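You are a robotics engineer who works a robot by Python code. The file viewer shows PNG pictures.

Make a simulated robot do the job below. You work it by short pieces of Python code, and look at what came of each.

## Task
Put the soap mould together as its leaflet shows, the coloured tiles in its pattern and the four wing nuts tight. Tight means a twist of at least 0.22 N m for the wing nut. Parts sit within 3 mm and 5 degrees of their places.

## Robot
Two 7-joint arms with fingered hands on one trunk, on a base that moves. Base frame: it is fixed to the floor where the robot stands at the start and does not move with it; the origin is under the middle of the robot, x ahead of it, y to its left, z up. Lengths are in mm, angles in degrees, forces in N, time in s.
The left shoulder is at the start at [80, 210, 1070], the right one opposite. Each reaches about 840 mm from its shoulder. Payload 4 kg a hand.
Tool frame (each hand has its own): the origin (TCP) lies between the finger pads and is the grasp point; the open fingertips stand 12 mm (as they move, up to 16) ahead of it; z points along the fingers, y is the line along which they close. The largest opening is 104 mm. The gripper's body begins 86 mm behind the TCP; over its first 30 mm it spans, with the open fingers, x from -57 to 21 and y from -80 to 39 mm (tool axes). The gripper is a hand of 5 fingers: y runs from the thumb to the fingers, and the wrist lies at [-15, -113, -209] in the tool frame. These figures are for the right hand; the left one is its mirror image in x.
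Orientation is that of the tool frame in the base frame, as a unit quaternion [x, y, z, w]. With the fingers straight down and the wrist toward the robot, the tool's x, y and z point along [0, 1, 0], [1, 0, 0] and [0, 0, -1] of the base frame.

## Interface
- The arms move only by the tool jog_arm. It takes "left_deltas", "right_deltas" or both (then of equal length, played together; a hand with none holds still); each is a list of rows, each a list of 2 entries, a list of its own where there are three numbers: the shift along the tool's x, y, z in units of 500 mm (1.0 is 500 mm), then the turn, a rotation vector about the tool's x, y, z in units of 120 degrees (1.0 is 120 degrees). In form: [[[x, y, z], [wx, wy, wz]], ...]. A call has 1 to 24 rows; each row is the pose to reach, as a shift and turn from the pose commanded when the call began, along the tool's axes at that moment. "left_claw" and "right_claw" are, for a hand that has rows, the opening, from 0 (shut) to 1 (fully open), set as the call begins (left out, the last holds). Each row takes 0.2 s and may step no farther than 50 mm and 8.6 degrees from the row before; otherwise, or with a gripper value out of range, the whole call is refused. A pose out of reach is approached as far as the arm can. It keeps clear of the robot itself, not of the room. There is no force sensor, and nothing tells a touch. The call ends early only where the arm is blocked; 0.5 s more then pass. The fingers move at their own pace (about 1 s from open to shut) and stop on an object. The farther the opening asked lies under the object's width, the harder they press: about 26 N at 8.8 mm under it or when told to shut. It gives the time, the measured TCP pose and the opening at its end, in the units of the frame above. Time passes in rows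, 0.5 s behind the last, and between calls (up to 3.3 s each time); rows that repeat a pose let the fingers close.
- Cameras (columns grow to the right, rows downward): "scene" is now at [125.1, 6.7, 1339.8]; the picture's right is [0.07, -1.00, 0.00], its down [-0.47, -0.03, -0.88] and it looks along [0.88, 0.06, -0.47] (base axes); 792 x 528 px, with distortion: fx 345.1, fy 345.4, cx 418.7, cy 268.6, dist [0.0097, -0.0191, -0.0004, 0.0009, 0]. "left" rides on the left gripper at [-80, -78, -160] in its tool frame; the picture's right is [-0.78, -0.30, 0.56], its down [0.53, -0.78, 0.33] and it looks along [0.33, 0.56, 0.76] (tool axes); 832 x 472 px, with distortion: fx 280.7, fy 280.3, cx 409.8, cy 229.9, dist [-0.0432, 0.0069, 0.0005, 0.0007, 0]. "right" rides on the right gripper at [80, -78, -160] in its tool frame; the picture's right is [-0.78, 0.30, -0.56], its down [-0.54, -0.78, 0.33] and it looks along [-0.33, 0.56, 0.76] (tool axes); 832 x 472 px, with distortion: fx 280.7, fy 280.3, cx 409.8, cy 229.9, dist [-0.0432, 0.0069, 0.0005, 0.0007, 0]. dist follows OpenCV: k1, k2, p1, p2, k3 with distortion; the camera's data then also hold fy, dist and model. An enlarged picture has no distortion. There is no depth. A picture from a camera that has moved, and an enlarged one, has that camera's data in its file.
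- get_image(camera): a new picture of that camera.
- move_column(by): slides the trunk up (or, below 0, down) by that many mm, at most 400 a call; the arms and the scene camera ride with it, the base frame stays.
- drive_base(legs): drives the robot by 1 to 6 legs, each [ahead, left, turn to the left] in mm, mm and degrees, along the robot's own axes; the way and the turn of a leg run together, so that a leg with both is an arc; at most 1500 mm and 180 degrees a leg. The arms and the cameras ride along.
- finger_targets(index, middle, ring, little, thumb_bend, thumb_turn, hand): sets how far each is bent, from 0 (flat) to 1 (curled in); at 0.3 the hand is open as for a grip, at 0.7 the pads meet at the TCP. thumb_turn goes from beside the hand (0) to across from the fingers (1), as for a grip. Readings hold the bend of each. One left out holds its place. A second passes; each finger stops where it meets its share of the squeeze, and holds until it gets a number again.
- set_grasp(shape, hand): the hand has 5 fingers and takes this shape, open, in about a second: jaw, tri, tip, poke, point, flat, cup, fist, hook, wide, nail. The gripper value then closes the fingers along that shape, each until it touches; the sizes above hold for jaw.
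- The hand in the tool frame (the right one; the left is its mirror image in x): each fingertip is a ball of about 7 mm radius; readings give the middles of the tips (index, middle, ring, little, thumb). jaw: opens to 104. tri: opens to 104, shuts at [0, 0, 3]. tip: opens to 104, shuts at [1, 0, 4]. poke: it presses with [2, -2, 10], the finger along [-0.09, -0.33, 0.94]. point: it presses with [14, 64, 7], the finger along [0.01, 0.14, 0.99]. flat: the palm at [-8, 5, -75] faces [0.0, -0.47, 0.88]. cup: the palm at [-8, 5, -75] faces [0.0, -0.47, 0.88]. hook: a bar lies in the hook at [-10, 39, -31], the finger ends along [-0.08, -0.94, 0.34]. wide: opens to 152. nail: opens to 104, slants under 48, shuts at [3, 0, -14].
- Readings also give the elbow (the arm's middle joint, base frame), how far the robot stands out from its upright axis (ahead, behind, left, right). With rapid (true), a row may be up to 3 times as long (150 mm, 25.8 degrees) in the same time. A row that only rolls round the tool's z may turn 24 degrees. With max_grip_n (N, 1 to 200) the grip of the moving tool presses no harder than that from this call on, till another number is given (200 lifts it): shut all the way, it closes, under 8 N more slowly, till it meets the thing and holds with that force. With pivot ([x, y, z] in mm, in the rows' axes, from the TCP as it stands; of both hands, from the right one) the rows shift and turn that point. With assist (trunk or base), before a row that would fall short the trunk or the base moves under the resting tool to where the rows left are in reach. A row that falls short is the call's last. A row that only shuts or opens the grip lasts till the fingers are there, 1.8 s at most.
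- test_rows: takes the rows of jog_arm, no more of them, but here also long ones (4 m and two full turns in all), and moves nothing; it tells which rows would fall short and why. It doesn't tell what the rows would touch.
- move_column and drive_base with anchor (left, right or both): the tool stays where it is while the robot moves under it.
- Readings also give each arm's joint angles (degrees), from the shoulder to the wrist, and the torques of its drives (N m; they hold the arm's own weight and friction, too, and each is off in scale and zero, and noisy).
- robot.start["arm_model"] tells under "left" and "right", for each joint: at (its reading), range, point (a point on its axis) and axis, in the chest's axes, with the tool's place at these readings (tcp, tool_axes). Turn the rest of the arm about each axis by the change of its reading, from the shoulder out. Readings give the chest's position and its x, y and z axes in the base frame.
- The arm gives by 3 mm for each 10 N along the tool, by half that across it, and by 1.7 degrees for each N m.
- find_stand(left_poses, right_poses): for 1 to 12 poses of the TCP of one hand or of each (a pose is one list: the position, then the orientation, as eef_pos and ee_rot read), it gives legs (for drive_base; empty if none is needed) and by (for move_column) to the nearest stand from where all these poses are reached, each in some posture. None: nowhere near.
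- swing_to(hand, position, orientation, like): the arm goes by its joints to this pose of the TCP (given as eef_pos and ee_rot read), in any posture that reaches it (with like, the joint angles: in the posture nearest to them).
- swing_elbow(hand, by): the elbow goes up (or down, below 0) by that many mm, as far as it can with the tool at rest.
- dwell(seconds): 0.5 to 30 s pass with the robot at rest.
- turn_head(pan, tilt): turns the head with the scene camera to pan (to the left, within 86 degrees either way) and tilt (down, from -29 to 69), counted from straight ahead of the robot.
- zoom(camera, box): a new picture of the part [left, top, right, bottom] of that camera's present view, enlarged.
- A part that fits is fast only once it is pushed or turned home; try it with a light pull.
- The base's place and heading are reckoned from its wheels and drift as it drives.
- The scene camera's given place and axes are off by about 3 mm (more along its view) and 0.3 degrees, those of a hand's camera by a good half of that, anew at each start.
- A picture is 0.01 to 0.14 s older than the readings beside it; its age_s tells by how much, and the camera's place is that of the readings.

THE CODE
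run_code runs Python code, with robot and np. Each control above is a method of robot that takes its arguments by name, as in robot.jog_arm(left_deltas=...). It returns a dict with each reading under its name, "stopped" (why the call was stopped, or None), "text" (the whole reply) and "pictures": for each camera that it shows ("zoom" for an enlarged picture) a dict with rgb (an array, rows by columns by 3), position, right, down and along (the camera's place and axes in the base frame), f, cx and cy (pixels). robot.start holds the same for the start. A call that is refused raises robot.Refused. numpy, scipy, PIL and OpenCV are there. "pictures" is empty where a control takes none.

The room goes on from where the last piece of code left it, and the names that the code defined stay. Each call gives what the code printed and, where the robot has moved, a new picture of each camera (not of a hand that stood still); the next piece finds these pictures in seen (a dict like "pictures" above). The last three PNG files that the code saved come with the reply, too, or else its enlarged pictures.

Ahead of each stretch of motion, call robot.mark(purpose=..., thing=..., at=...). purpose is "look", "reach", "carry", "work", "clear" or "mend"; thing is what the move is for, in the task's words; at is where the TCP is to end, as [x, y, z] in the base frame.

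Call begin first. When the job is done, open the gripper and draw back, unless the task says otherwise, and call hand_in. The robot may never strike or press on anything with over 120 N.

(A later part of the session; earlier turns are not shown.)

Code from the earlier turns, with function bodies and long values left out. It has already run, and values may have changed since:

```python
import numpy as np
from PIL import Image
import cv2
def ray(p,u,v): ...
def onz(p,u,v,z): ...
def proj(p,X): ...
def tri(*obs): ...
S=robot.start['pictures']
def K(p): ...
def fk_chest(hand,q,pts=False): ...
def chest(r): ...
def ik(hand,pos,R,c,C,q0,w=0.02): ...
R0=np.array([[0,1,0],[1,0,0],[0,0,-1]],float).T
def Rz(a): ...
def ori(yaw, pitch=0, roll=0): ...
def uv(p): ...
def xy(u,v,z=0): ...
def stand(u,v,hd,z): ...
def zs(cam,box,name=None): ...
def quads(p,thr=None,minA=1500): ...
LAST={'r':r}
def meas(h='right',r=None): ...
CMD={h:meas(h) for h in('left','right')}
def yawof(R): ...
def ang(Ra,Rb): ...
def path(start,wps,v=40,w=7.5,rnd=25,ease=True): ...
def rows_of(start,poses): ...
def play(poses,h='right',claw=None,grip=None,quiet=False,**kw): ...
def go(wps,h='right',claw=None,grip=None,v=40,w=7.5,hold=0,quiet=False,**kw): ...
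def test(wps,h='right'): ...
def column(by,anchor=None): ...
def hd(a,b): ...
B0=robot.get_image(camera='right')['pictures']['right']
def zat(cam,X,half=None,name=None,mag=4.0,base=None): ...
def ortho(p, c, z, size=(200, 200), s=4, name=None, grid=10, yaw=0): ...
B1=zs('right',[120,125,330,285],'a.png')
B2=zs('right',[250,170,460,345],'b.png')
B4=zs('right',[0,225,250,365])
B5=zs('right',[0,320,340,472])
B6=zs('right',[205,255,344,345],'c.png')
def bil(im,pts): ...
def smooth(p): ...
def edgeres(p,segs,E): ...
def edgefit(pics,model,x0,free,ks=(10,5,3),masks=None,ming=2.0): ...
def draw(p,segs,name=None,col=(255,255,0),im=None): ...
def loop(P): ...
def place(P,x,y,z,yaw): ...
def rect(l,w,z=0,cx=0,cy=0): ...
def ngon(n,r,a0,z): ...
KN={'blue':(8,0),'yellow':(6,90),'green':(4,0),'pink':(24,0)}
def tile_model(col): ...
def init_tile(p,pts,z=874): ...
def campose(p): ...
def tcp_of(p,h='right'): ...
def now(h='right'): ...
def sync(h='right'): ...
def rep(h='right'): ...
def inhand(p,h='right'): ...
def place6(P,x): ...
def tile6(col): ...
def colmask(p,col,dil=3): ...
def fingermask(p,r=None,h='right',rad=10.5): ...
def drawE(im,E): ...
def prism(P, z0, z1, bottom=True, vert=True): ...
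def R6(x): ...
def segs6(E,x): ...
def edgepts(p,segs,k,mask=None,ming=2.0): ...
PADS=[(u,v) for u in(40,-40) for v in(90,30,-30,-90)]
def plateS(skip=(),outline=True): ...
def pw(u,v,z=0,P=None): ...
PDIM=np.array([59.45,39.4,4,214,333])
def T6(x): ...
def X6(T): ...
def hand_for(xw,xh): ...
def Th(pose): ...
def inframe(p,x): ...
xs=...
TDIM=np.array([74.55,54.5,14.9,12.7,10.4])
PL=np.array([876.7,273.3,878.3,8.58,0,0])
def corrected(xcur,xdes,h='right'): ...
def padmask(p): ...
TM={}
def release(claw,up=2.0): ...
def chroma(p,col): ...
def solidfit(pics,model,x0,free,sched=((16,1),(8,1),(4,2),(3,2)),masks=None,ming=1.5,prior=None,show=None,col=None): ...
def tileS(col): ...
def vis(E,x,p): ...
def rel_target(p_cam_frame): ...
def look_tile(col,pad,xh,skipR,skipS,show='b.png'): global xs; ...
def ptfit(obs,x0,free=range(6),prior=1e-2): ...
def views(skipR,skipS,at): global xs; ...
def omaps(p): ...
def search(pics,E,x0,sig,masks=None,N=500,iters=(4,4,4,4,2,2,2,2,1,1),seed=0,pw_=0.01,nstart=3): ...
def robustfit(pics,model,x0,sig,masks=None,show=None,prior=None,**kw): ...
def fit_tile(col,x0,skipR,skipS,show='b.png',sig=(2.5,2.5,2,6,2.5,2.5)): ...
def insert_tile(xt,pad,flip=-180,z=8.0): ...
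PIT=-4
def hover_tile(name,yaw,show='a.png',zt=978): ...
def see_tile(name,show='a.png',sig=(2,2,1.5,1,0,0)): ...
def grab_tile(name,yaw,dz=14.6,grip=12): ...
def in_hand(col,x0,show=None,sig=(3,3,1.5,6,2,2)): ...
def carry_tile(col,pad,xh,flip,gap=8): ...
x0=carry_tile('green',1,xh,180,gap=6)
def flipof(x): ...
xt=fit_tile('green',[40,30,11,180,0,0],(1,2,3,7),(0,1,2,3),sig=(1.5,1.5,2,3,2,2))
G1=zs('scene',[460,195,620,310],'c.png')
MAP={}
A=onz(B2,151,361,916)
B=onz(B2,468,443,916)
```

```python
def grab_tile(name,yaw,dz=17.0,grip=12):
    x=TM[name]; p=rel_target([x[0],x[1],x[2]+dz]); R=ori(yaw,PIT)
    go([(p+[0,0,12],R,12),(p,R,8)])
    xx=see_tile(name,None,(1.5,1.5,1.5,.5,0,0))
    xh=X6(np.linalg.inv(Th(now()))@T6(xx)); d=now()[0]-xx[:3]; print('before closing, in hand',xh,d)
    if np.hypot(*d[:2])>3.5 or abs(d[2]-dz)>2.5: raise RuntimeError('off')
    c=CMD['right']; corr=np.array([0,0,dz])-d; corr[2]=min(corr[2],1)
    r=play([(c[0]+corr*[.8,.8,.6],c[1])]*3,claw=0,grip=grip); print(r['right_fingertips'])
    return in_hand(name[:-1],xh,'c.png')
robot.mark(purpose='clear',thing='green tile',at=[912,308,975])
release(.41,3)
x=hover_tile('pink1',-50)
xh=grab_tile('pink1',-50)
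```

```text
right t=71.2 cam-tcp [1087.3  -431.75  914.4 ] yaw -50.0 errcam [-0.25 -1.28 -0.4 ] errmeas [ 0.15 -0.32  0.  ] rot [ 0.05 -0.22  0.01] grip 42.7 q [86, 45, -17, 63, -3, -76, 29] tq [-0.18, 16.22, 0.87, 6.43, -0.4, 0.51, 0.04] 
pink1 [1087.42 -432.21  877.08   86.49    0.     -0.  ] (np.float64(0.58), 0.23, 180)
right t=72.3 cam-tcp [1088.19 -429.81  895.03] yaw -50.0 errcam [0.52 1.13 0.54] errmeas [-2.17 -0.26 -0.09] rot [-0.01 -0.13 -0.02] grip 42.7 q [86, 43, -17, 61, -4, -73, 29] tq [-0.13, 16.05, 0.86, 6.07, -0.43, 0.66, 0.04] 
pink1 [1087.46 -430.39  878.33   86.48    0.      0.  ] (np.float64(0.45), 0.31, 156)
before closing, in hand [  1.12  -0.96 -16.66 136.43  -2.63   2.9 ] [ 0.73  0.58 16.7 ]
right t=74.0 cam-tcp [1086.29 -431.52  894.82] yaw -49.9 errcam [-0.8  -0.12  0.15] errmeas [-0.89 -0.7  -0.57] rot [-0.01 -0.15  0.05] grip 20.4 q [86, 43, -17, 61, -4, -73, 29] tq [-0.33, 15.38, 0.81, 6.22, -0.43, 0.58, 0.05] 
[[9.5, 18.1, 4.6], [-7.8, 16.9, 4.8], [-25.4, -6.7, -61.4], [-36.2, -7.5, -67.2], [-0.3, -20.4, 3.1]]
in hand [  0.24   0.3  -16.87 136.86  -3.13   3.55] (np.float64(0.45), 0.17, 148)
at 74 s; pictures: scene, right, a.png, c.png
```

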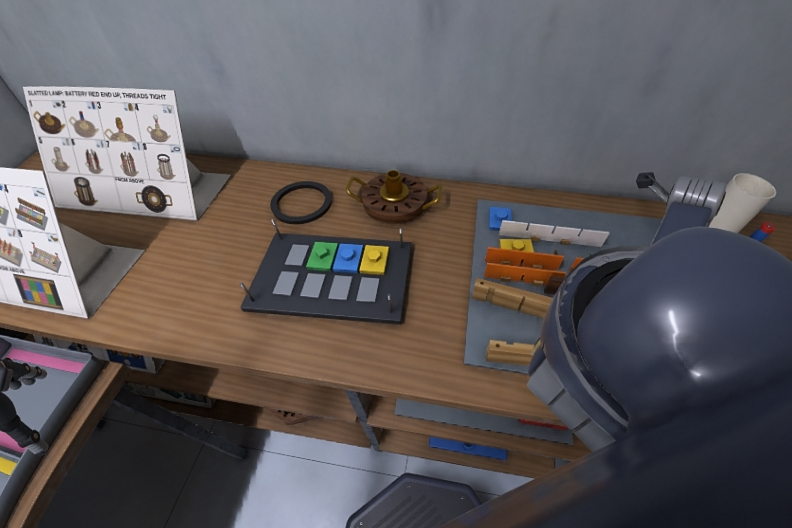

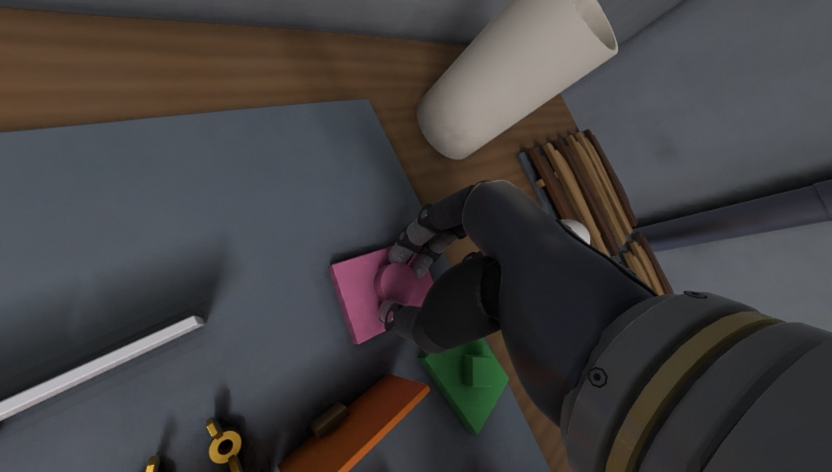

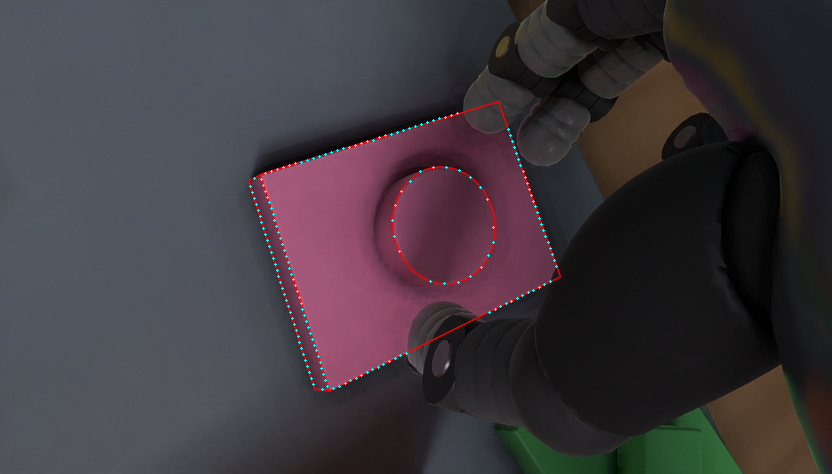

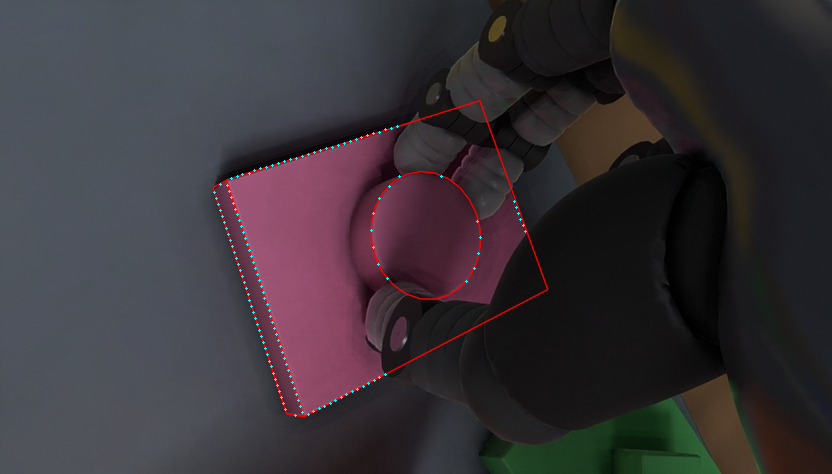

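```python
OFFP=np.array([0.3,-2.0,-0.5])
x0=carry_tile('pink',0,xh,180,gap=6); print(x0)
xt=fit_tile('pink',x0,(0,1,2,3,7),(0,1,2,3),sig=(1.5,1.5,1.5,2,1.5,1.5))
```

```text
yaw -50.0 -> 51.62694864613505
right t=79.8 cam-tcp [902.18 367.1  915.73] yaw 51.8 errcam [-1.93  0.15  0.79] errmeas [-1.71  0.25  0.06] rot [ 0.1  -0.    0.19] grip 21.4 q [10, 54, -43, 55, 22, -68, 23] tq [0.27, 17.32, 2.79, 5.9, -0.33, 0.54, -0.01] 
[[9.5, 18.1, 4.6], [-8.9, 15.4, 4.4], [-25.4, -4.1, -65.2], [-37.3, -6.2, -69.7], [0.2, -20.1, 3.0]]
in hand [  0.45   0.56 -16.64 136.72  -1.69   2.72] (np.float64(0.47), 0.15, 149)
[  38.11   88.79   20.81 -180.      1.35   -0.81]
plate R [877.31 271.97 879.07   8.56   0.05   0.09] 0.19 262 S [875.91 276.85 880.66   9.04   0.14  -0.14] 0.04 211
tile [  37.58   90.25   20.06 -180.09    1.89   -0.79] (np.float64(0.5), 0.24, 288) | in hand [  0.42   0.63 -16.59 136.61  -1.21   2.64]
at 80 s; pictures: scene, right, c.png, b.png
```

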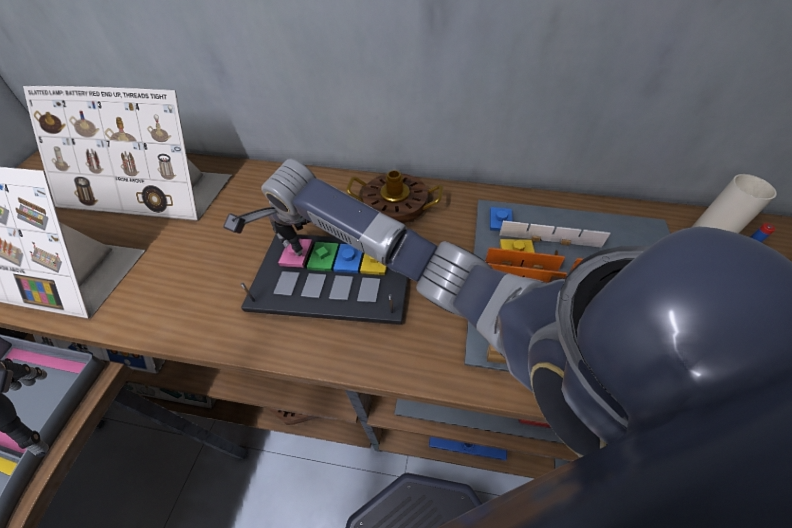

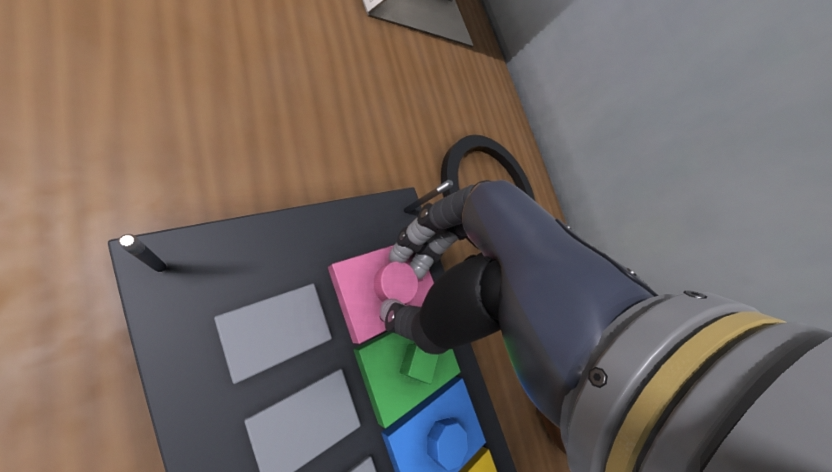

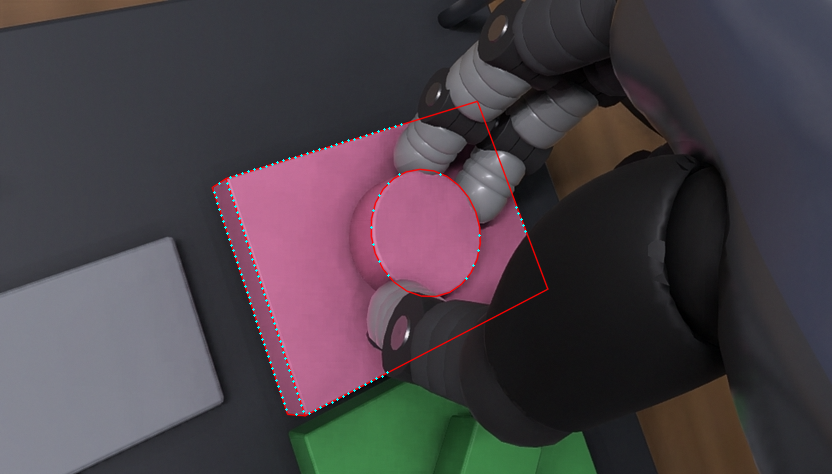

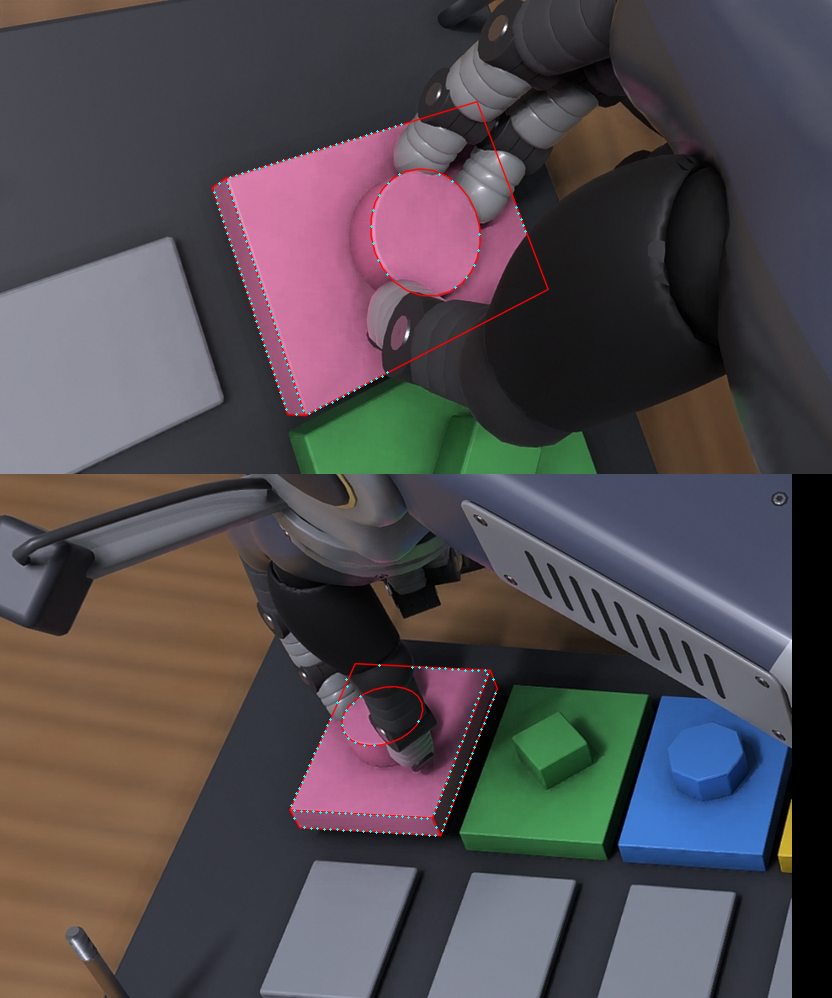

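```python
insert_tile(xt,0,flipof(xt),z=7.5)
xt=fit_tile('pink',[40,90,11,180,0,0],(0,1,2,3,7),(0,1,2,3),sig=(1.5,1.5,2,3,2,2))
assert abs(xt[2]-10.2)<.6 and max(abs(xt[4:]))<1
robot.mark(purpose='clear',thing='pink tile',at=[903,367,975])
release(.41,3)
x=hover_tile('green2',TM['green2'][3]-45,zt=985)
xh=grab_tile('green2',x[3]-45)
p,R=hand_for(np.r_[pw(-40,-90,20),PL[3],0,0],xh)
test([((990,-400,990),ori(-33,PIT)),(p+[0,0,70],R),(p,R)])
```

```text
right t=80.9 cam-tcp [905.31 367.25 905.  ] yaw 51.9 errcam [-1.09  0.75  2.65] errmeas [-1.1  -0.1   1.65] rot [ 0.02 -0.07  0.13] grip 20.8 q [11, 52, -43, 56, 21, -65, 23] tq [0.94, 14.49, 2.53, 4.36, -0.52, 0.47, -0.09] 
[[9.3, 17.2, 3.7], [-8.9, 15.4, 4.4], [-25.4, -4.1, -65.2], [-37.3, -6.2, -69.7], [0.2, -20.1, 3.0]]
plate R [877.35 272.57 878.74   8.58  -0.02  -0.12] 0.2 255 S [875.91 276.81 880.64   9.04   0.15  -0.14] 0.05 210
tile [ 40.68  89.66  10.09 179.94   0.25   0.06] (np.float64(0.48), 0.19, 284) | in hand [  0.13   0.65 -16.15 136.61  -0.97   2.86]
right t=87.3 cam-tcp [ 999.97 -469.48  917.56] yaw -31.4 errcam [ 0.69 -1.25  2.76] errmeas [-0.89 -0.47  0.8 ] rot [0.04 0.03 0.17] grip 33.0 q [91, 35, 0, 77, 6, -80, -10] tq [-0.4, 13.57, 0.03, 6.32, -0.05, 0.6, 0.06] 
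green2 [ 998.79 -469.73  878.31   13.38    0.     -0.  ] (np.float64(0.61), 0.17, 204)
right t=88.4 cam-tcp [ 998.75 -468.84  895.43] yaw -31.3 errcam [ 0.64 -0.36  2.89] errmeas [-0.71  0.98  1.76] rot [-0.09 -0.1   0.3 ] grip 33.2 q [91, 33, 0, 75, 6, -76, -11] tq [0.36, 11.62, 0.39, 5.56, -0.13, 0.3, -0.08] 
green2 [ 999.24 -470.01  878.53   13.39    0.      0.  ] (np.float64(0.53), 0.26, 197)
before closing, in hand [  2.16  -0.74 -16.8   44.78  -2.71  -2.76] [-0.49  1.17 16.9 ]
right t=89.4 cam-tcp [ 997.61 -469.19  893.37] yaw -31.4 errcam [-0.89  0.23  0.76] errmeas [-0.4   2.22 -0.  ] rot [0.04 0.02 0.21] grip 18.1 q [91, 33, 0, 75, 6, -76, -11] tq [-0.33, 12.42, 0.07, 5.31, -0.11, 0.28, -0.02] 
[[8.7, 12.9, 4.1], [-8.9, 11.9, 3.5], [-25.3, -6.5, -55.1], [-36.7, -7.6, -62.3], [0.0, -22.2, 2.4]]
in hand [ -3.48  -0.6  -16.07  46.12  -3.34  -3.02] (np.float64(0.49), 0.12, 185)
every row is in reach
right fingertips at the last pose, as now bent (base frame): [[869.0, 175.0, 909.0], [857.0, 162.0, 909.0], [836.0, 158.0, 969.0], [829.0, 149.0, 976.0], [836.0, 189.0, 913.0]]
at 89 s; pictures: scene, right, b.png, a.png, c.png
```

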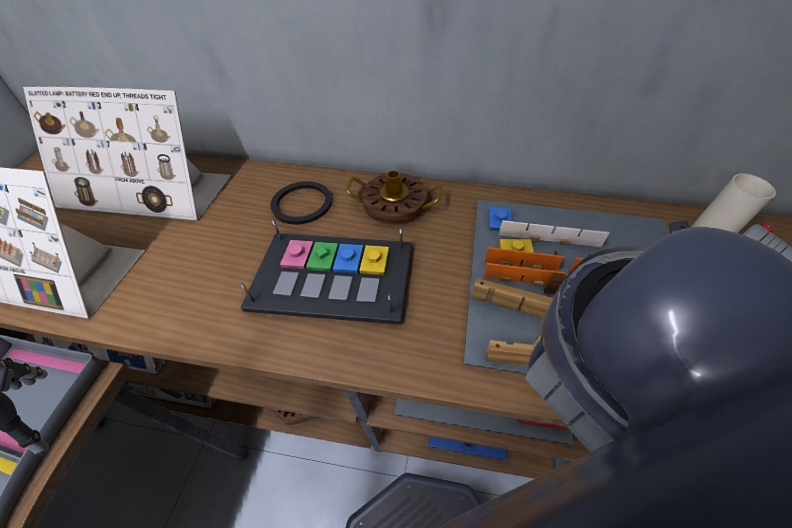

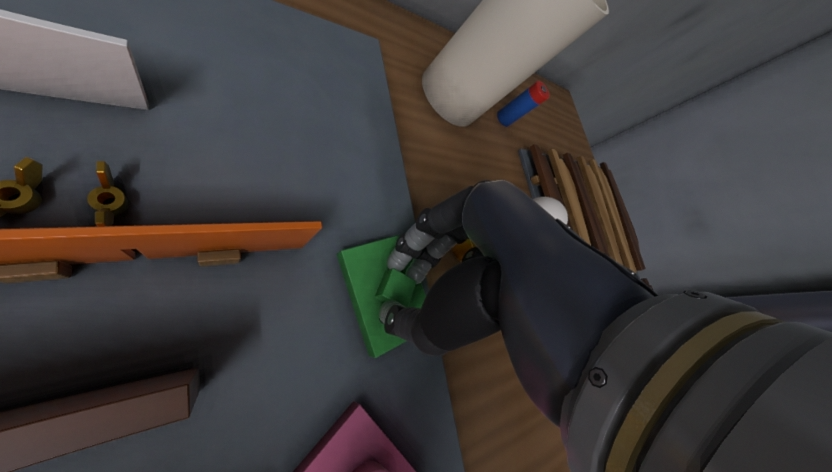

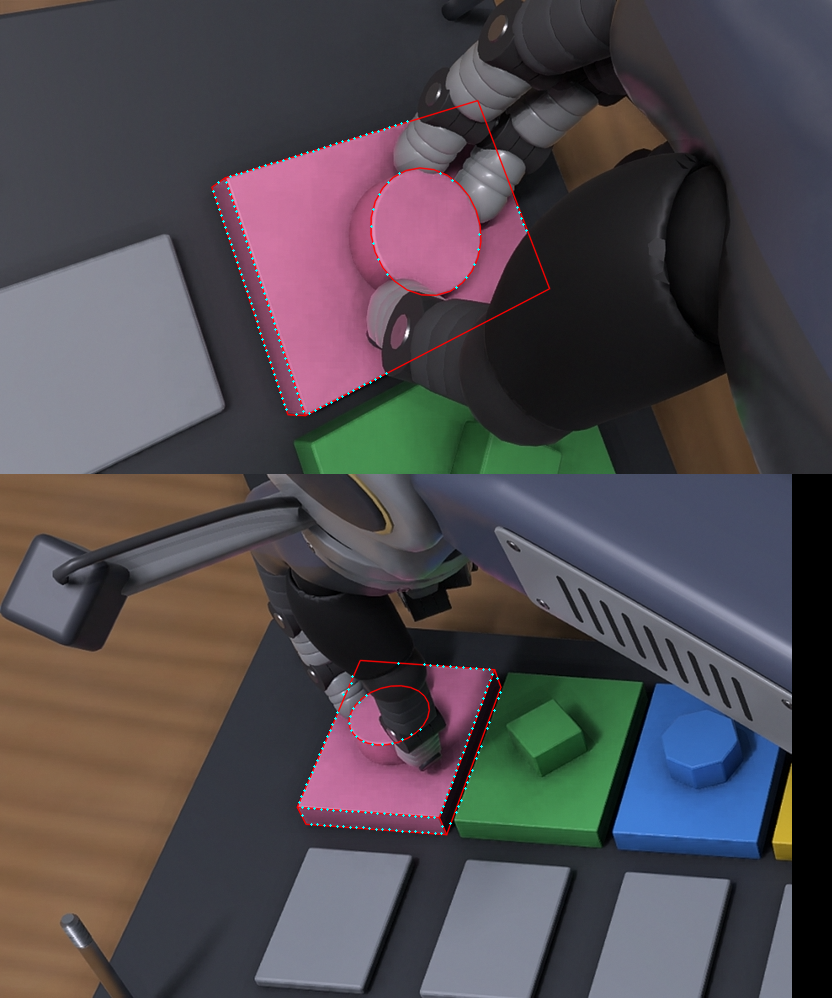

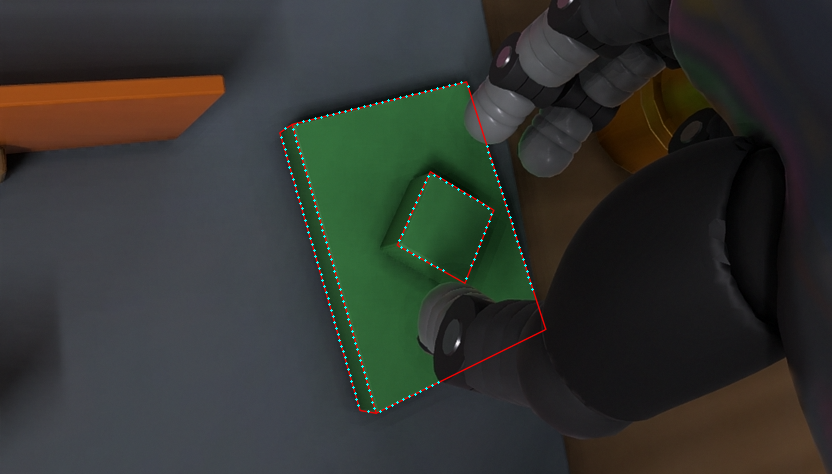

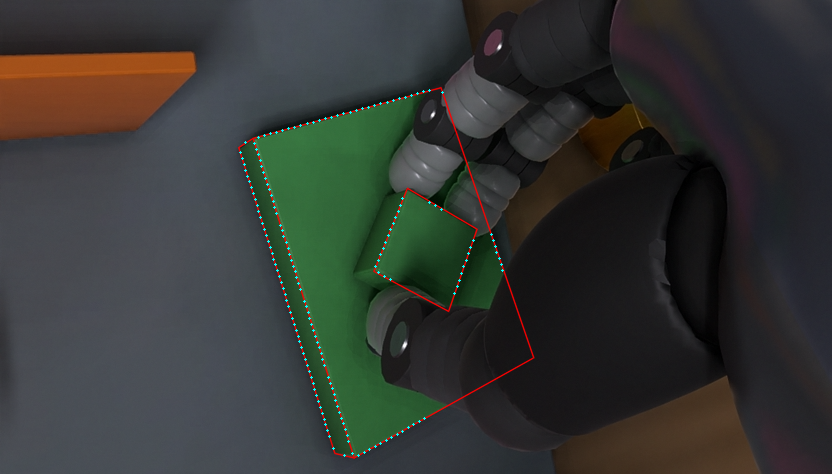

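```python
BODY=np.array([(460,207),(474,178),(512,176),(662,286),(832,318),(832,472),(560,472),(555,428),(497,340),(440,364),(413,320),(436,272),(474,252)],float)
_fm=fingermask
def fingermask(p,r=None,h='right',rad=10.5):
    m=_fm(p,r,h,rad); b=dict(S[h]); 
    for k in('position','right','down','along'): b[k]=p[k]
    poly=BODY if h=='right' else np.c_[832-BODY[:,0]-2,BODY[:,1]]
    pts=np.array([proj(p,np.array(p['position'])+100*ray(b,*v)[1])[0] for v in poly])
    cv2.fillPoly(m,[np.round(pts).astype(np.int32)],0); return m
def moveE(E,x):
    R=R6(x); return [(R@e[0]+x[:3],R@e[1]+x[:3],R@e[2],R@e[3])+tuple(e[4:]) for e in E]
PLACED={}; FREE=set(range(8)); BOXES={}; EXTRA={}
def statics():
    E=[]
    for i in FREE: E+=prism(rect(PDIM[0],PDIM[1],0,*PADS[i]),0,4,bottom=False,vert=False)
    for i,(col,x) in PLACED.items():
        n,a0=KN[col]; E+=moveE(prism(rect(*TDIM[:2]),-10,0,bottom=False,vert=False)+prism(ngon(n,TDIM[2],a0,0),0,TDIM[3],bottom=False,vert=False),x)
    for k,v in EXTRA.items(): E+=v
    return E
def unhidden(E,x,cam,boxes,piece=14):
    # split edges and drop the pieces hidden by boxes; E in frame x, cam and boxes in the outer frame
    R=R6(x); out=[];mid=[]
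    for e in E:
        n=max(1,int(np.round(np.linalg.norm(e[1]-e[0])/piece)))
        for i in range(n):
            a=e[0]+(e[1]-e[0])*i/n;b=e[0]+(e[1]-e[0])*(i+1)/n; out.append((a,b)+tuple(e[2:])); mid.append((a+b)/2)
    if not out: return out
    M=np.array(mid)@R.T+x[:3]; ok=np.ones(len(M),bool)
    for bx,lo,hi in boxes:
        Rb=R6(bx); o=(np.array(cam)-bx[:3])@Rb; d=(M-bx[:3])@Rb-o; d[abs(d)<1e-9]=1e-9
        t1=(np.array(lo)+.4-o)/d;t2=(np.array(hi)-.4-o)/d; tn=np.minimum(t1,t2).max(1);tf=np.maximum(t1,t2).min(1)
        ok&=~((tn<tf)&(tn<1)&(tf>0))
    return [e for e,k in zip(out,ok) if k]
def tilebox(x): return (np.array(x,float),[-37.2,-27.2,-10.3],[37.2,27.2,0])
def allboxes(): return [tilebox(x) for c,x in PLACED.values()]+[(x,[-11,-11,0],[11,11,12.7]) for c,x in PLACED.values()]+list(BOXES.values())
def register(pics,x0,masks,held=[],show=None,sig=(2,2,2,.3,.2,.2),coarse=True):
    cam=inframe(pics[0],x0)['position']; E=unhidden(statics(),np.zeros(6),cam,allboxes()+held,piece=25)
    if coarse: x,sc=search(pics,E,x0,sig,masks,N=300,iters=(4,4,2,2,2,1),nstart=1)
    else: x,sc=x0,0
    x,e,n=solidfit(pics,lambda x:E,x,range(6),sched=((4,2),(3,2),(2.5,2)),masks=masks,prior=[.01,.01,.01,.01,3,3],show=show)
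    return x,(float(sc),e,n)
def reg_right(held=[],show=None,h='right',x0=None):
    boxes=[[100,60,520,300],[100,232,520,472]] if h=='right' else [[312,60,732,300],[312,232,732,472]]
    ps=[zs(h,b) for b in boxes]
    return register(ps,PL if x0 is None else x0,[fingermask(p,h=h,rad=9) for p in ps],held,show)
SBOX=[235,215,420,338]
def reg_scene(held=[],show=None,coarse=False):
    global xs
    xs,e=register([zs('scene',SBOX)],xs,[None],held,show,coarse=coarse); return xs,e
def note_tiles(items):
    P=zs('scene',SBOX); xs_,e=reg_scene()
    for pad,col in items:
        Q=inframe(zat('scene',xs[:3]+R6(xs)@np.r_[PADS[pad],10],mag=6),xs)
        n,a0=KN[col]; E=prism(rect(*TDIM[:2]),-10,0,bottom=False,vert=False)+prism(ngon(n,TDIM[2],a0,0),0,TDIM[3],bottom=False,vert=False)
        x,e=robustfit([Q],lambda x:E,[*PADS[pad],10.15,0,0,0],(1,1,0,1,0,0),nstart=1); PLACED[pad]=(col,x); print(pad,col,x,e)
FREE-={0,1,2,3}
note_tiles([(0,'pink'),(1,'green'),(2,'blue'),(3,'yellow')])
def fit_tile(col,x0,pad,show='b.png',sig=(1.5,1.5,1.5,2,1.5,1.5),scene=True):
    held=[(np.array(x0,float),[-40,-30,-12],[40,30,2])]
    xr,e1=reg_right(held,'a.png'); F3=zat('right',now()[0]+[0,0,-10],mag=3); pics=[inframe(F3,xr)];ms=[fingermask(F3,rad=7)]
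    if scene:
        _,e2=reg_scene(held); pics.append(inframe(zat('scene',xs[:3]+R6(xs)@np.array(x0[:3],float),mag=6),xs)); ms.append(None); print('S',xs,e2)
    xt,e=robustfit(pics,tileS(col),x0,sig,ms,show)
    print('R',xr,e1);print('tile',xt,e,'| in hand',X6(np.linalg.inv(Th(now()))@T6(xr)@T6(xt))); return xt
OFFP=np.array([1.5,-1.5,-0.5])
x0=carry_tile('green',7,xh,0,gap=6); print(x0)
xt=fit_tile('green',x0,7,scene=False)
```

```text
0 pink [40.49 89.57 10.15  0.03  0.    0.  ] (np.float64(0.69), 0.22, 117)
1 green [39.69 29.63 10.15  0.05 -0.   -0.  ] (np.float64(0.76), 0.21, 118)
2 blue [ 39.88 -30.13  10.15   0.58  -0.     0.  ] (np.float64(0.71), 0.23, 112)
3 yellow [ 40.66 -90.48  10.15   0.02   0.    -0.  ] (np.float64(0.72), 0.13, 116)
yaw -31.624084301519467 -> -37.44681209583478
right t=94.8 cam-tcp [854.94 175.45 914.41] yaw -37.4 errcam [-1.23  1.03  0.56] errmeas [-1.97  0.89 -0.45] rot [-0.18 -0.18  0.04] grip 0.1 q [-46, 39, 48, 83, -63, -101, 73] tq [-0.37, 11.79, -2.97, 5.02, -0.89, 0.09, 0.0] 
[[9.2, 1.5, 4.3], [-9.7, 2.5, 2.5], [-24.8, -6.7, -64.3], [-36.1, -6.8, -70.2], [0.4, -4.2, 1.7]]
in hand [  2.45  -1.19 -18.89  45.39  -6.82  -1.22] (np.float64(0.16), 0.11, 98)
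[-36.22 -95.06  17.09  -0.6   -3.72   1.69]
R [876.69 272.72 879.04   8.57   0.1   -0.07] (0.24, 0.21, 707)
tile [-34.99 -94.39  15.32  -3.23 -12.44   7.83] (np.float64(0.16), 0.12, 115) | in hand [  3.24  -0.34 -20.07  42.45 -15.32   4.71]
at 95 s; pictures: scene, right, c.png, a.png, b.png
```

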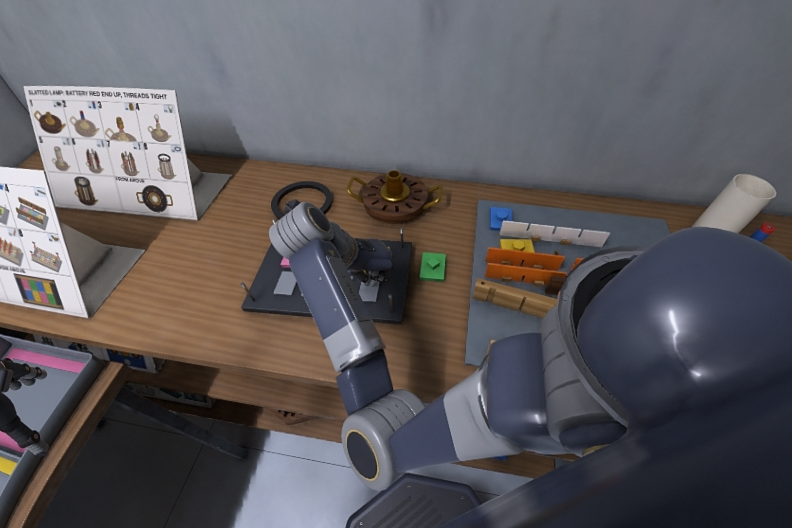

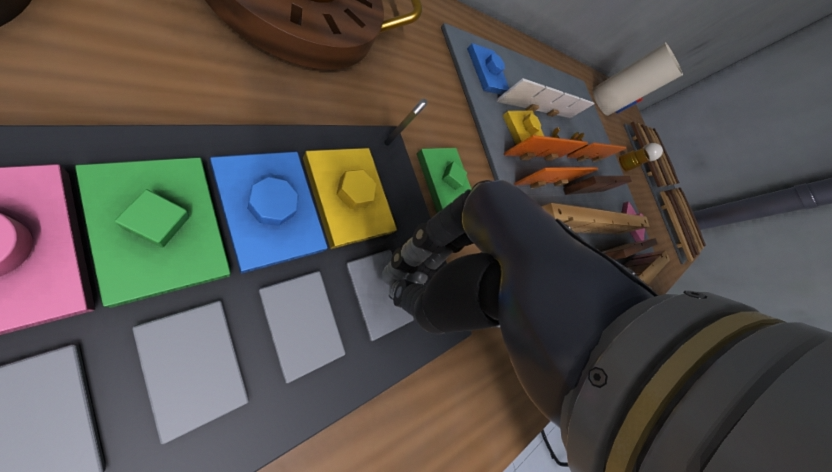

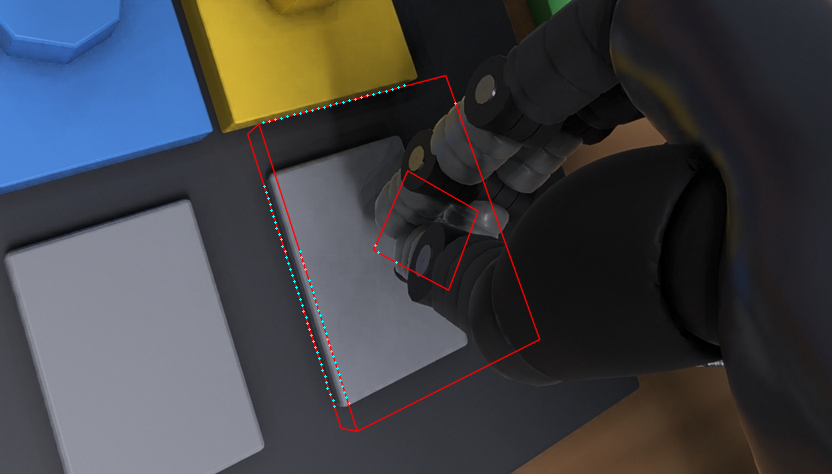

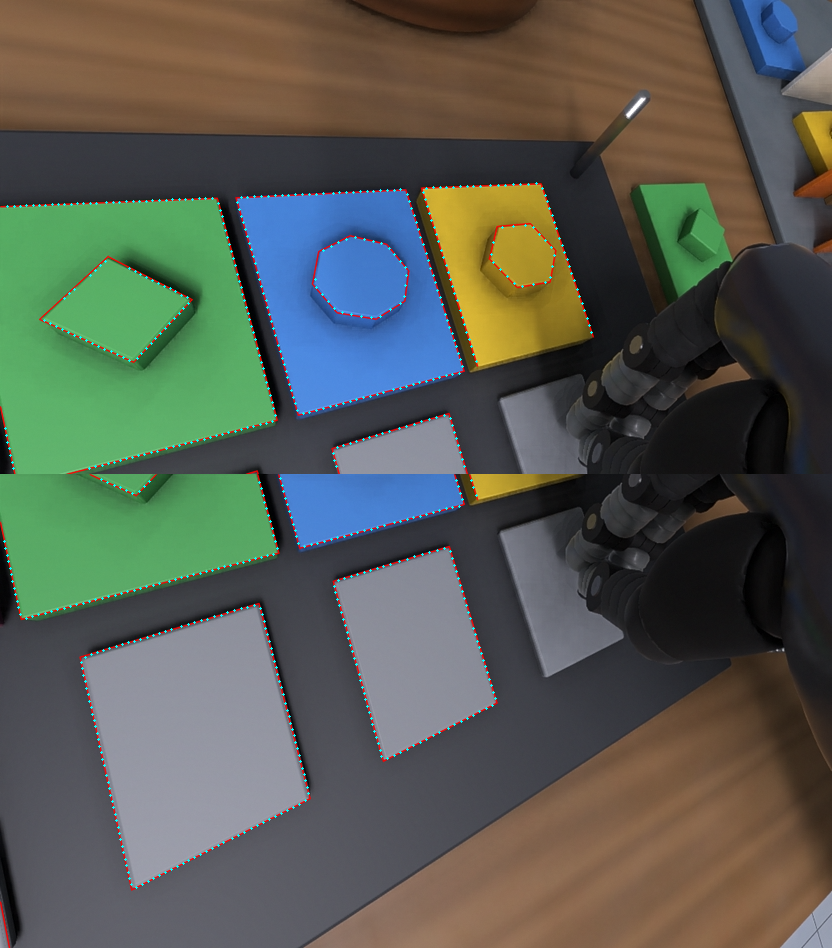

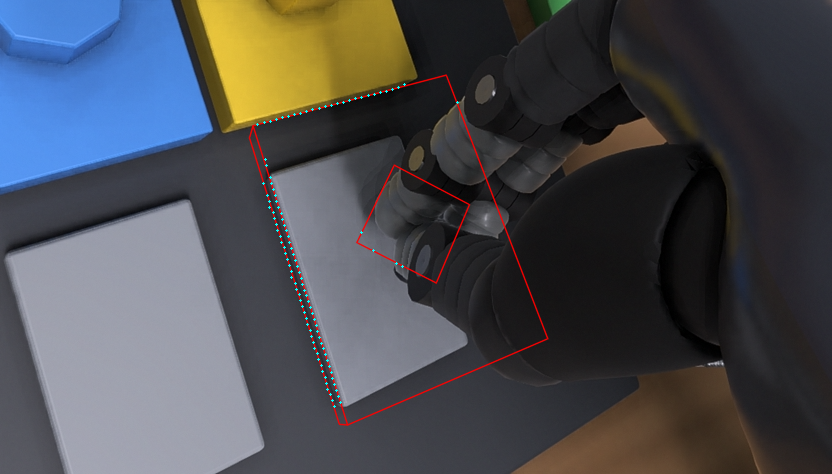

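```python
P1=zs('scene',[400,240,466,292],'a.png'); P2=zs('right',[400,135,500,215])
X=[onz(P2,*proj(P2,np.array(seen['right']['position'])+100*ray(seen['right'],*v)[1])[0],875) for v in [(421,149),(456,149),(440,207)]]
print(X,hd(X[0],X[1]),hd(X[2],X[0]))
c=onz(seen['scene'],433.5,266,875); print(c)
x,e=robustfit([P2],tileS('green'),[*((X[1]+X[2])/2),hd(X[2],X[0])[0],0,0],(3,3,1,4,0,0),[fingermask(P2)],'b.png'); print(x,e); TM['green2']=x
x,e=robustfit([P1],tileS('green'),x+[-1,4,2,0,0,0],(3,3,1,4,0,0),None,'c.png'); print(x,e)
```

```text
[array([986.17,  97.98, 875.  ]), array([992.15,  45.65, 875.  ]), array([921.58,  91.2 , 875.  ])] (np.float64(-83.4764063957643), np.float64(52.67381202531497)) (np.float64(5.996157509472476), np.float64(64.94227981625846))
[953.13  63.05 875.  ]
[957.07  60.35 869.1    7.58   0.    -0.  ] (np.float64(0.37), 0.19, 230)
[958.39  65.06 869.95   7.98   0.     0.  ] (np.float64(0.67), 0.25, 249)
at 95 s; pictures: a.png, b.png, c.png
```

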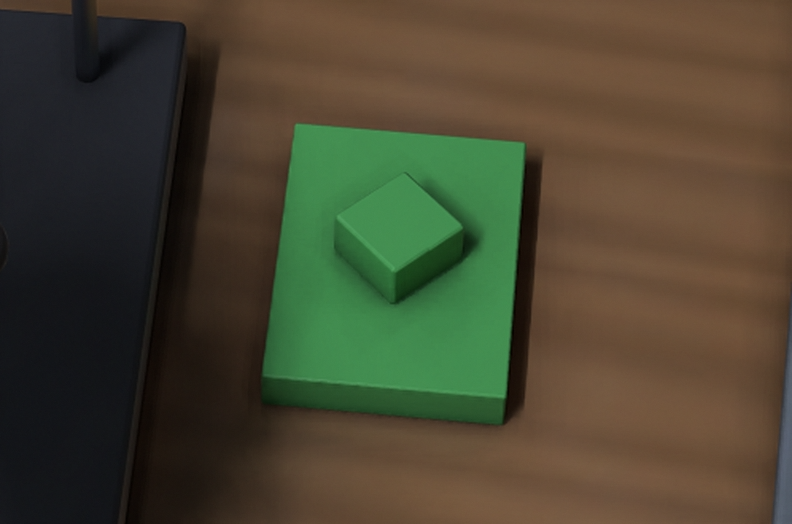

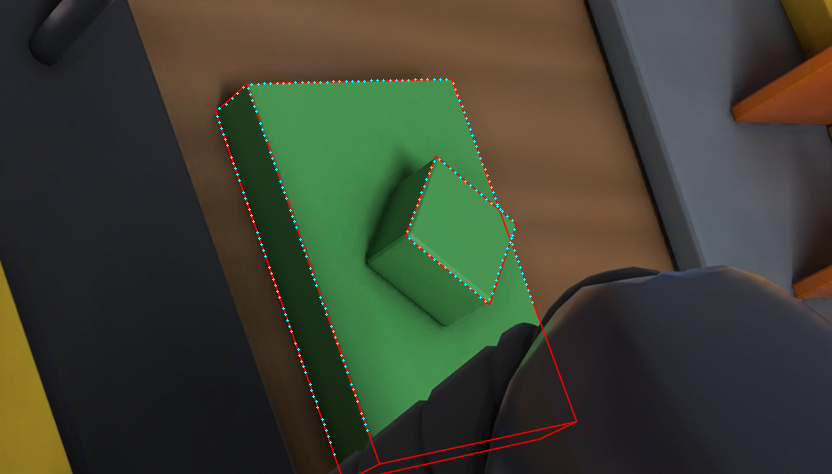

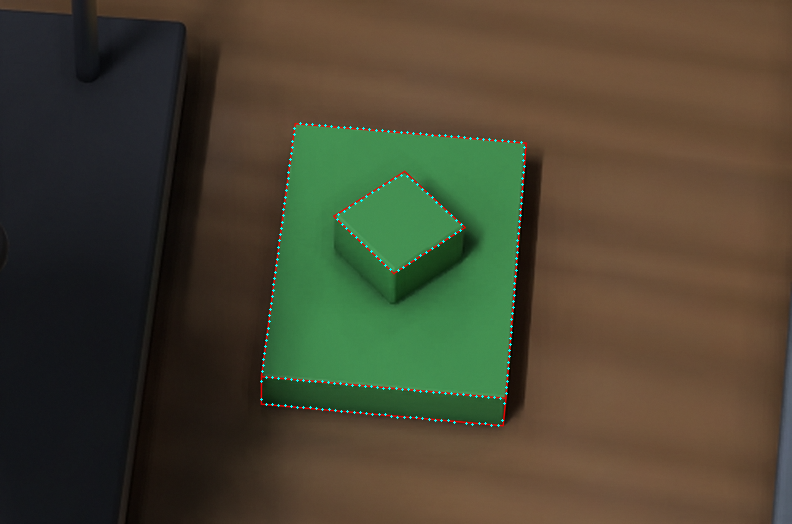

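```python
robot.mark(purpose='mend',thing='green tile',at=[957,60,880])
c,Rc=CMD['right']; x=TM['green2']; yw=x[3]+45
go([(c+[0,0,30],Rc),(c+[15,-10,68],ori(-25)),((957,60,978),ori(yw))],v=45,w=8.3,claw=.5)
r=robot.set_grasp(shape='nail',hand='right'); LAST['r']=r; print(r['right_fingertips'],r['right_bend'])
r=go([((958,60,960),ori(yw),10),((958,60,905),ori(yw),20)],claw=.33); print(r['right_fingertips'],r['right_bend'])
x=see_tile('green2',sig=(2.5,2.5,3,1,0,0))
zat('scene',now()[0]+[0,0,0],mag=6,name='b.png');
```

```text
right t=98.6 cam-tcp [955.68  60.8  977.48] yaw 52.7 errcam [-1.32  0.8  -0.52] errmeas [-1.1 -0.4  1.2] rot [ 0.09 -0.13  0.11] grip 51.4 q [-8, 34, 50, 105, 1, -101, -46] tq [0.17, 10.19, -1.68, 4.26, 0.5, 0.58, 0.02] 
[[0.9, 56.2, 2.6], [-9.2, -3.4, -45.0], [-25.3, -7.2, -55.5], [-36.1, -7.6, -62.2], [0.2, -59.3, 1.0]] [0.32, 0.92, 0.95, 0.96, 0.35, 0.98]
right t=101.4 cam-tcp [956.54  60.84 906.14] yaw 52.7 errcam [-1.46  0.84  1.14] errmeas [-1.3 -0.3  0.2] rot [ 0.06 -0.01  0.12] grip 33.6 q [-12, 24, 55, 100, 7, -88, -47] tq [-0.07, 9.22, -1.66, 5.96, 0.42, 0.44, 0.04] 
[[2.2, 23.0, -13.7], [-9.3, -3.3, -47.1], [-24.9, -7.2, -56.2], [-36.1, -7.6, -62.2], [1.2, -25.3, -14.9]] [0.7, 0.93, 0.95, 0.96, 0.47, 1.0]
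green2 [958.61  61.59 868.72   7.63   0.     0.  ] (np.float64(0.64), 0.18, 200)
at 101 s; pictures: scene, right, a.png, b.png
```

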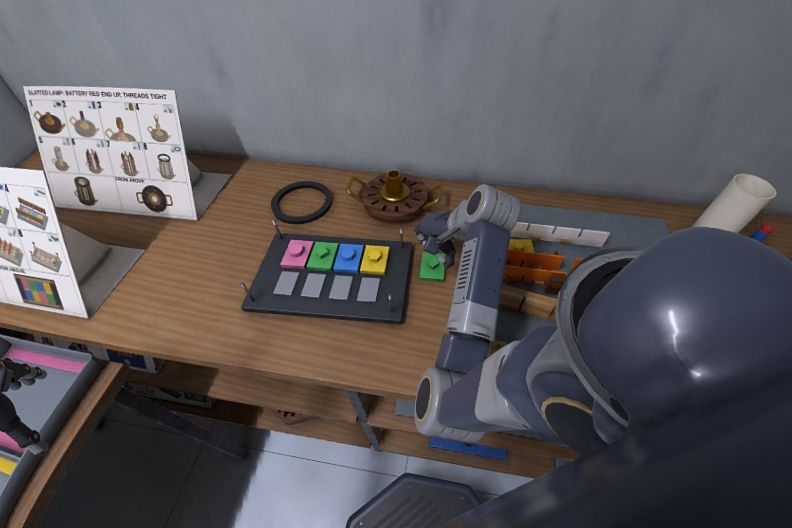

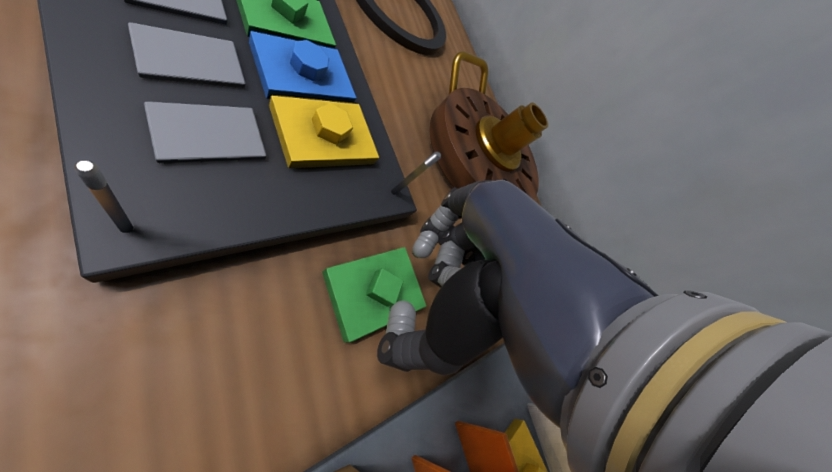

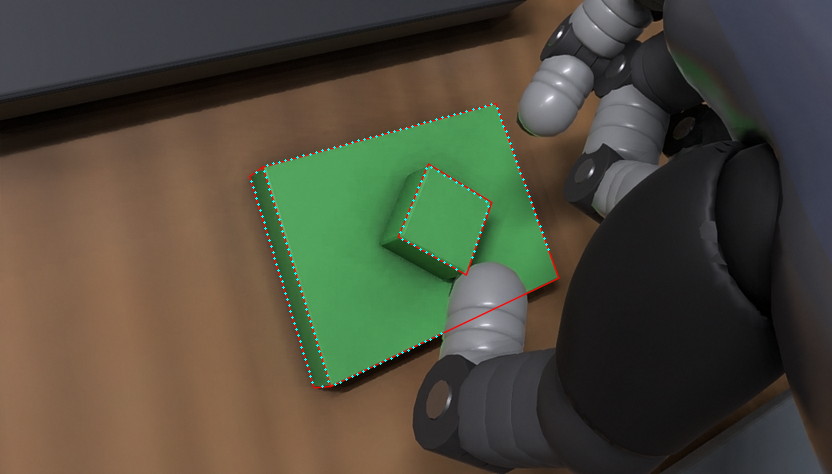

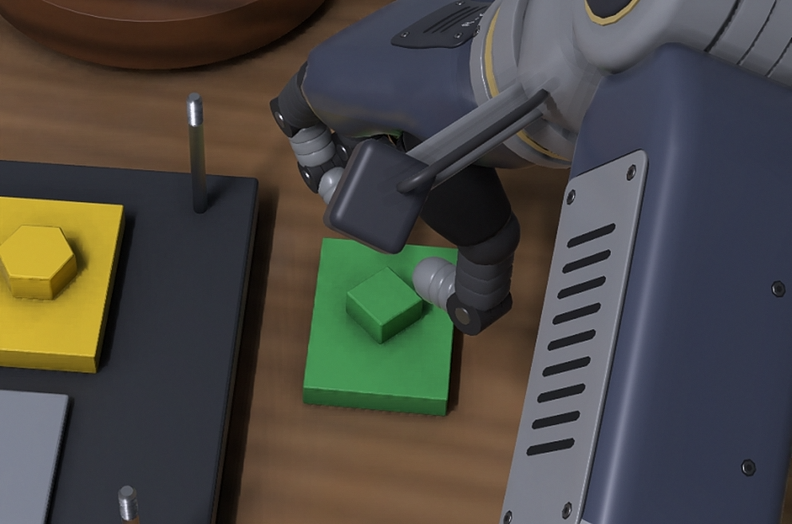

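```python
Ph=zat('right',TM['green2'][:3],mag=3); Ps=zat('scene',now()[0],mag=6)
xsn,e=robustfit([Ps],tileS('green'),x+[0,4,1,0,0,0],(2,2,0,1,0,0)); print(xsn,e)
Ps2=dict(Ps); Ps2['position']=Ps['position']+(x-xsn)[:3]
p,R=now()
for n,a,b in [('thumb IP cap',(440,400),(463,316)),('thumb tip',(486,303),(434,278)),('index DIP cap',(560,36),(308,172))]:
    X,e=tri((Ph,*a),(Ps2,*b)); print(n,R.T@(X-p),e)
Pq=zs('right',[350,170,540,390],'a.png'); q=inhand(Pq)
im=q['rgb'].copy()
for y in range(-70,71,10):
    for z in range(-80,11,10):
        c=proj(q,R0@np.array([0,y,z]))[0]; cv2.circle(im,(int(c[0]),int(c[1])),2,(0,255,0) if y%50 and z%50 else (255,0,0),-1)
Image.fromarray(im).save('a.png')
```

```text
[958.52  65.21 869.72   8.07   0.     0.  ] (np.float64(0.6), 0.22, 129)
thumb IP cap [  3.35 -45.49 -13.2 ] [0.1, 0.1]
thumb tip [ -2.6  -22.9   -8.16] [0.2, 0.2]
index DIP cap [  9.31  35.55 -23.37] [0.1, 0.1]
at 101 s; pictures: a.png
```

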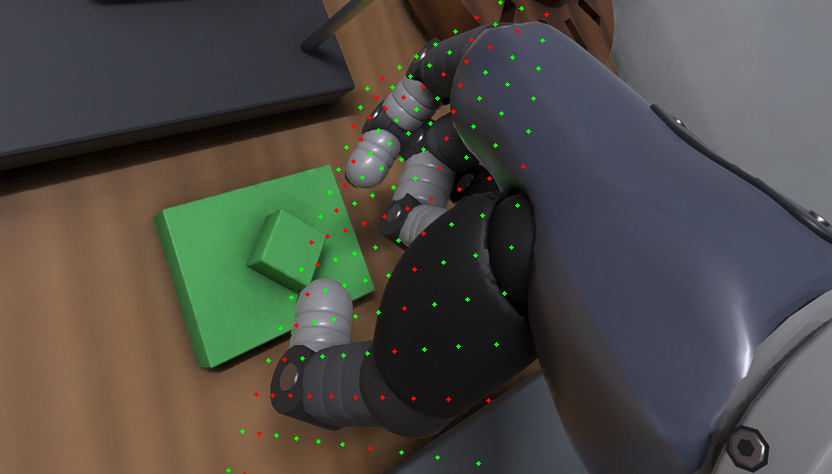

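```python
yw=x[3]+45; R=ori(yw); p=rel_target(x[:3]+[0,0,-3]-R@np.array([2,-.5,0]))
r=go([(p+[0,0,22],R,15),(p,R,8)]); print(r['right_fingertips'])
xx=see_tile('green2','a.png',(1.5,1.5,1.5,.5,0,0)); xh=X6(np.linalg.inv(Th(now()))@T6(xx)); print(xh)
zat('scene',now()[0]+[0,0,10],mag=6,name='b.png');
```

```text
right t=103.1 cam-tcp [962.01  60.67 863.43] yaw 52.7 errcam [ 0.05  0.73 -1.15] errmeas [-0.06  0.46 -0.88] rot [ 0.18 -0.15  0.07] grip 34.8 q [-13, 21, 56, 94, 10, -80, -48] tq [-0.53, 7.32, -1.08, 5.1, 0.25, 0.16, 0.05] 
[[2.4, 24.1, -13.8], [-9.3, -3.3, -47.1], [-24.5, -7.4, -54.8], [-36.1, -7.6, -62.2], [1.2, -25.3, -14.9]]
green2 [959.06  60.16 867.42   7.54   0.    -0.  ] (np.float64(0.49), 0.26, 189)
[ -2.17   2.04   4.01 -45.15  -0.16   0.17]
at 103 s; pictures: scene, right, a.png, b.png
```

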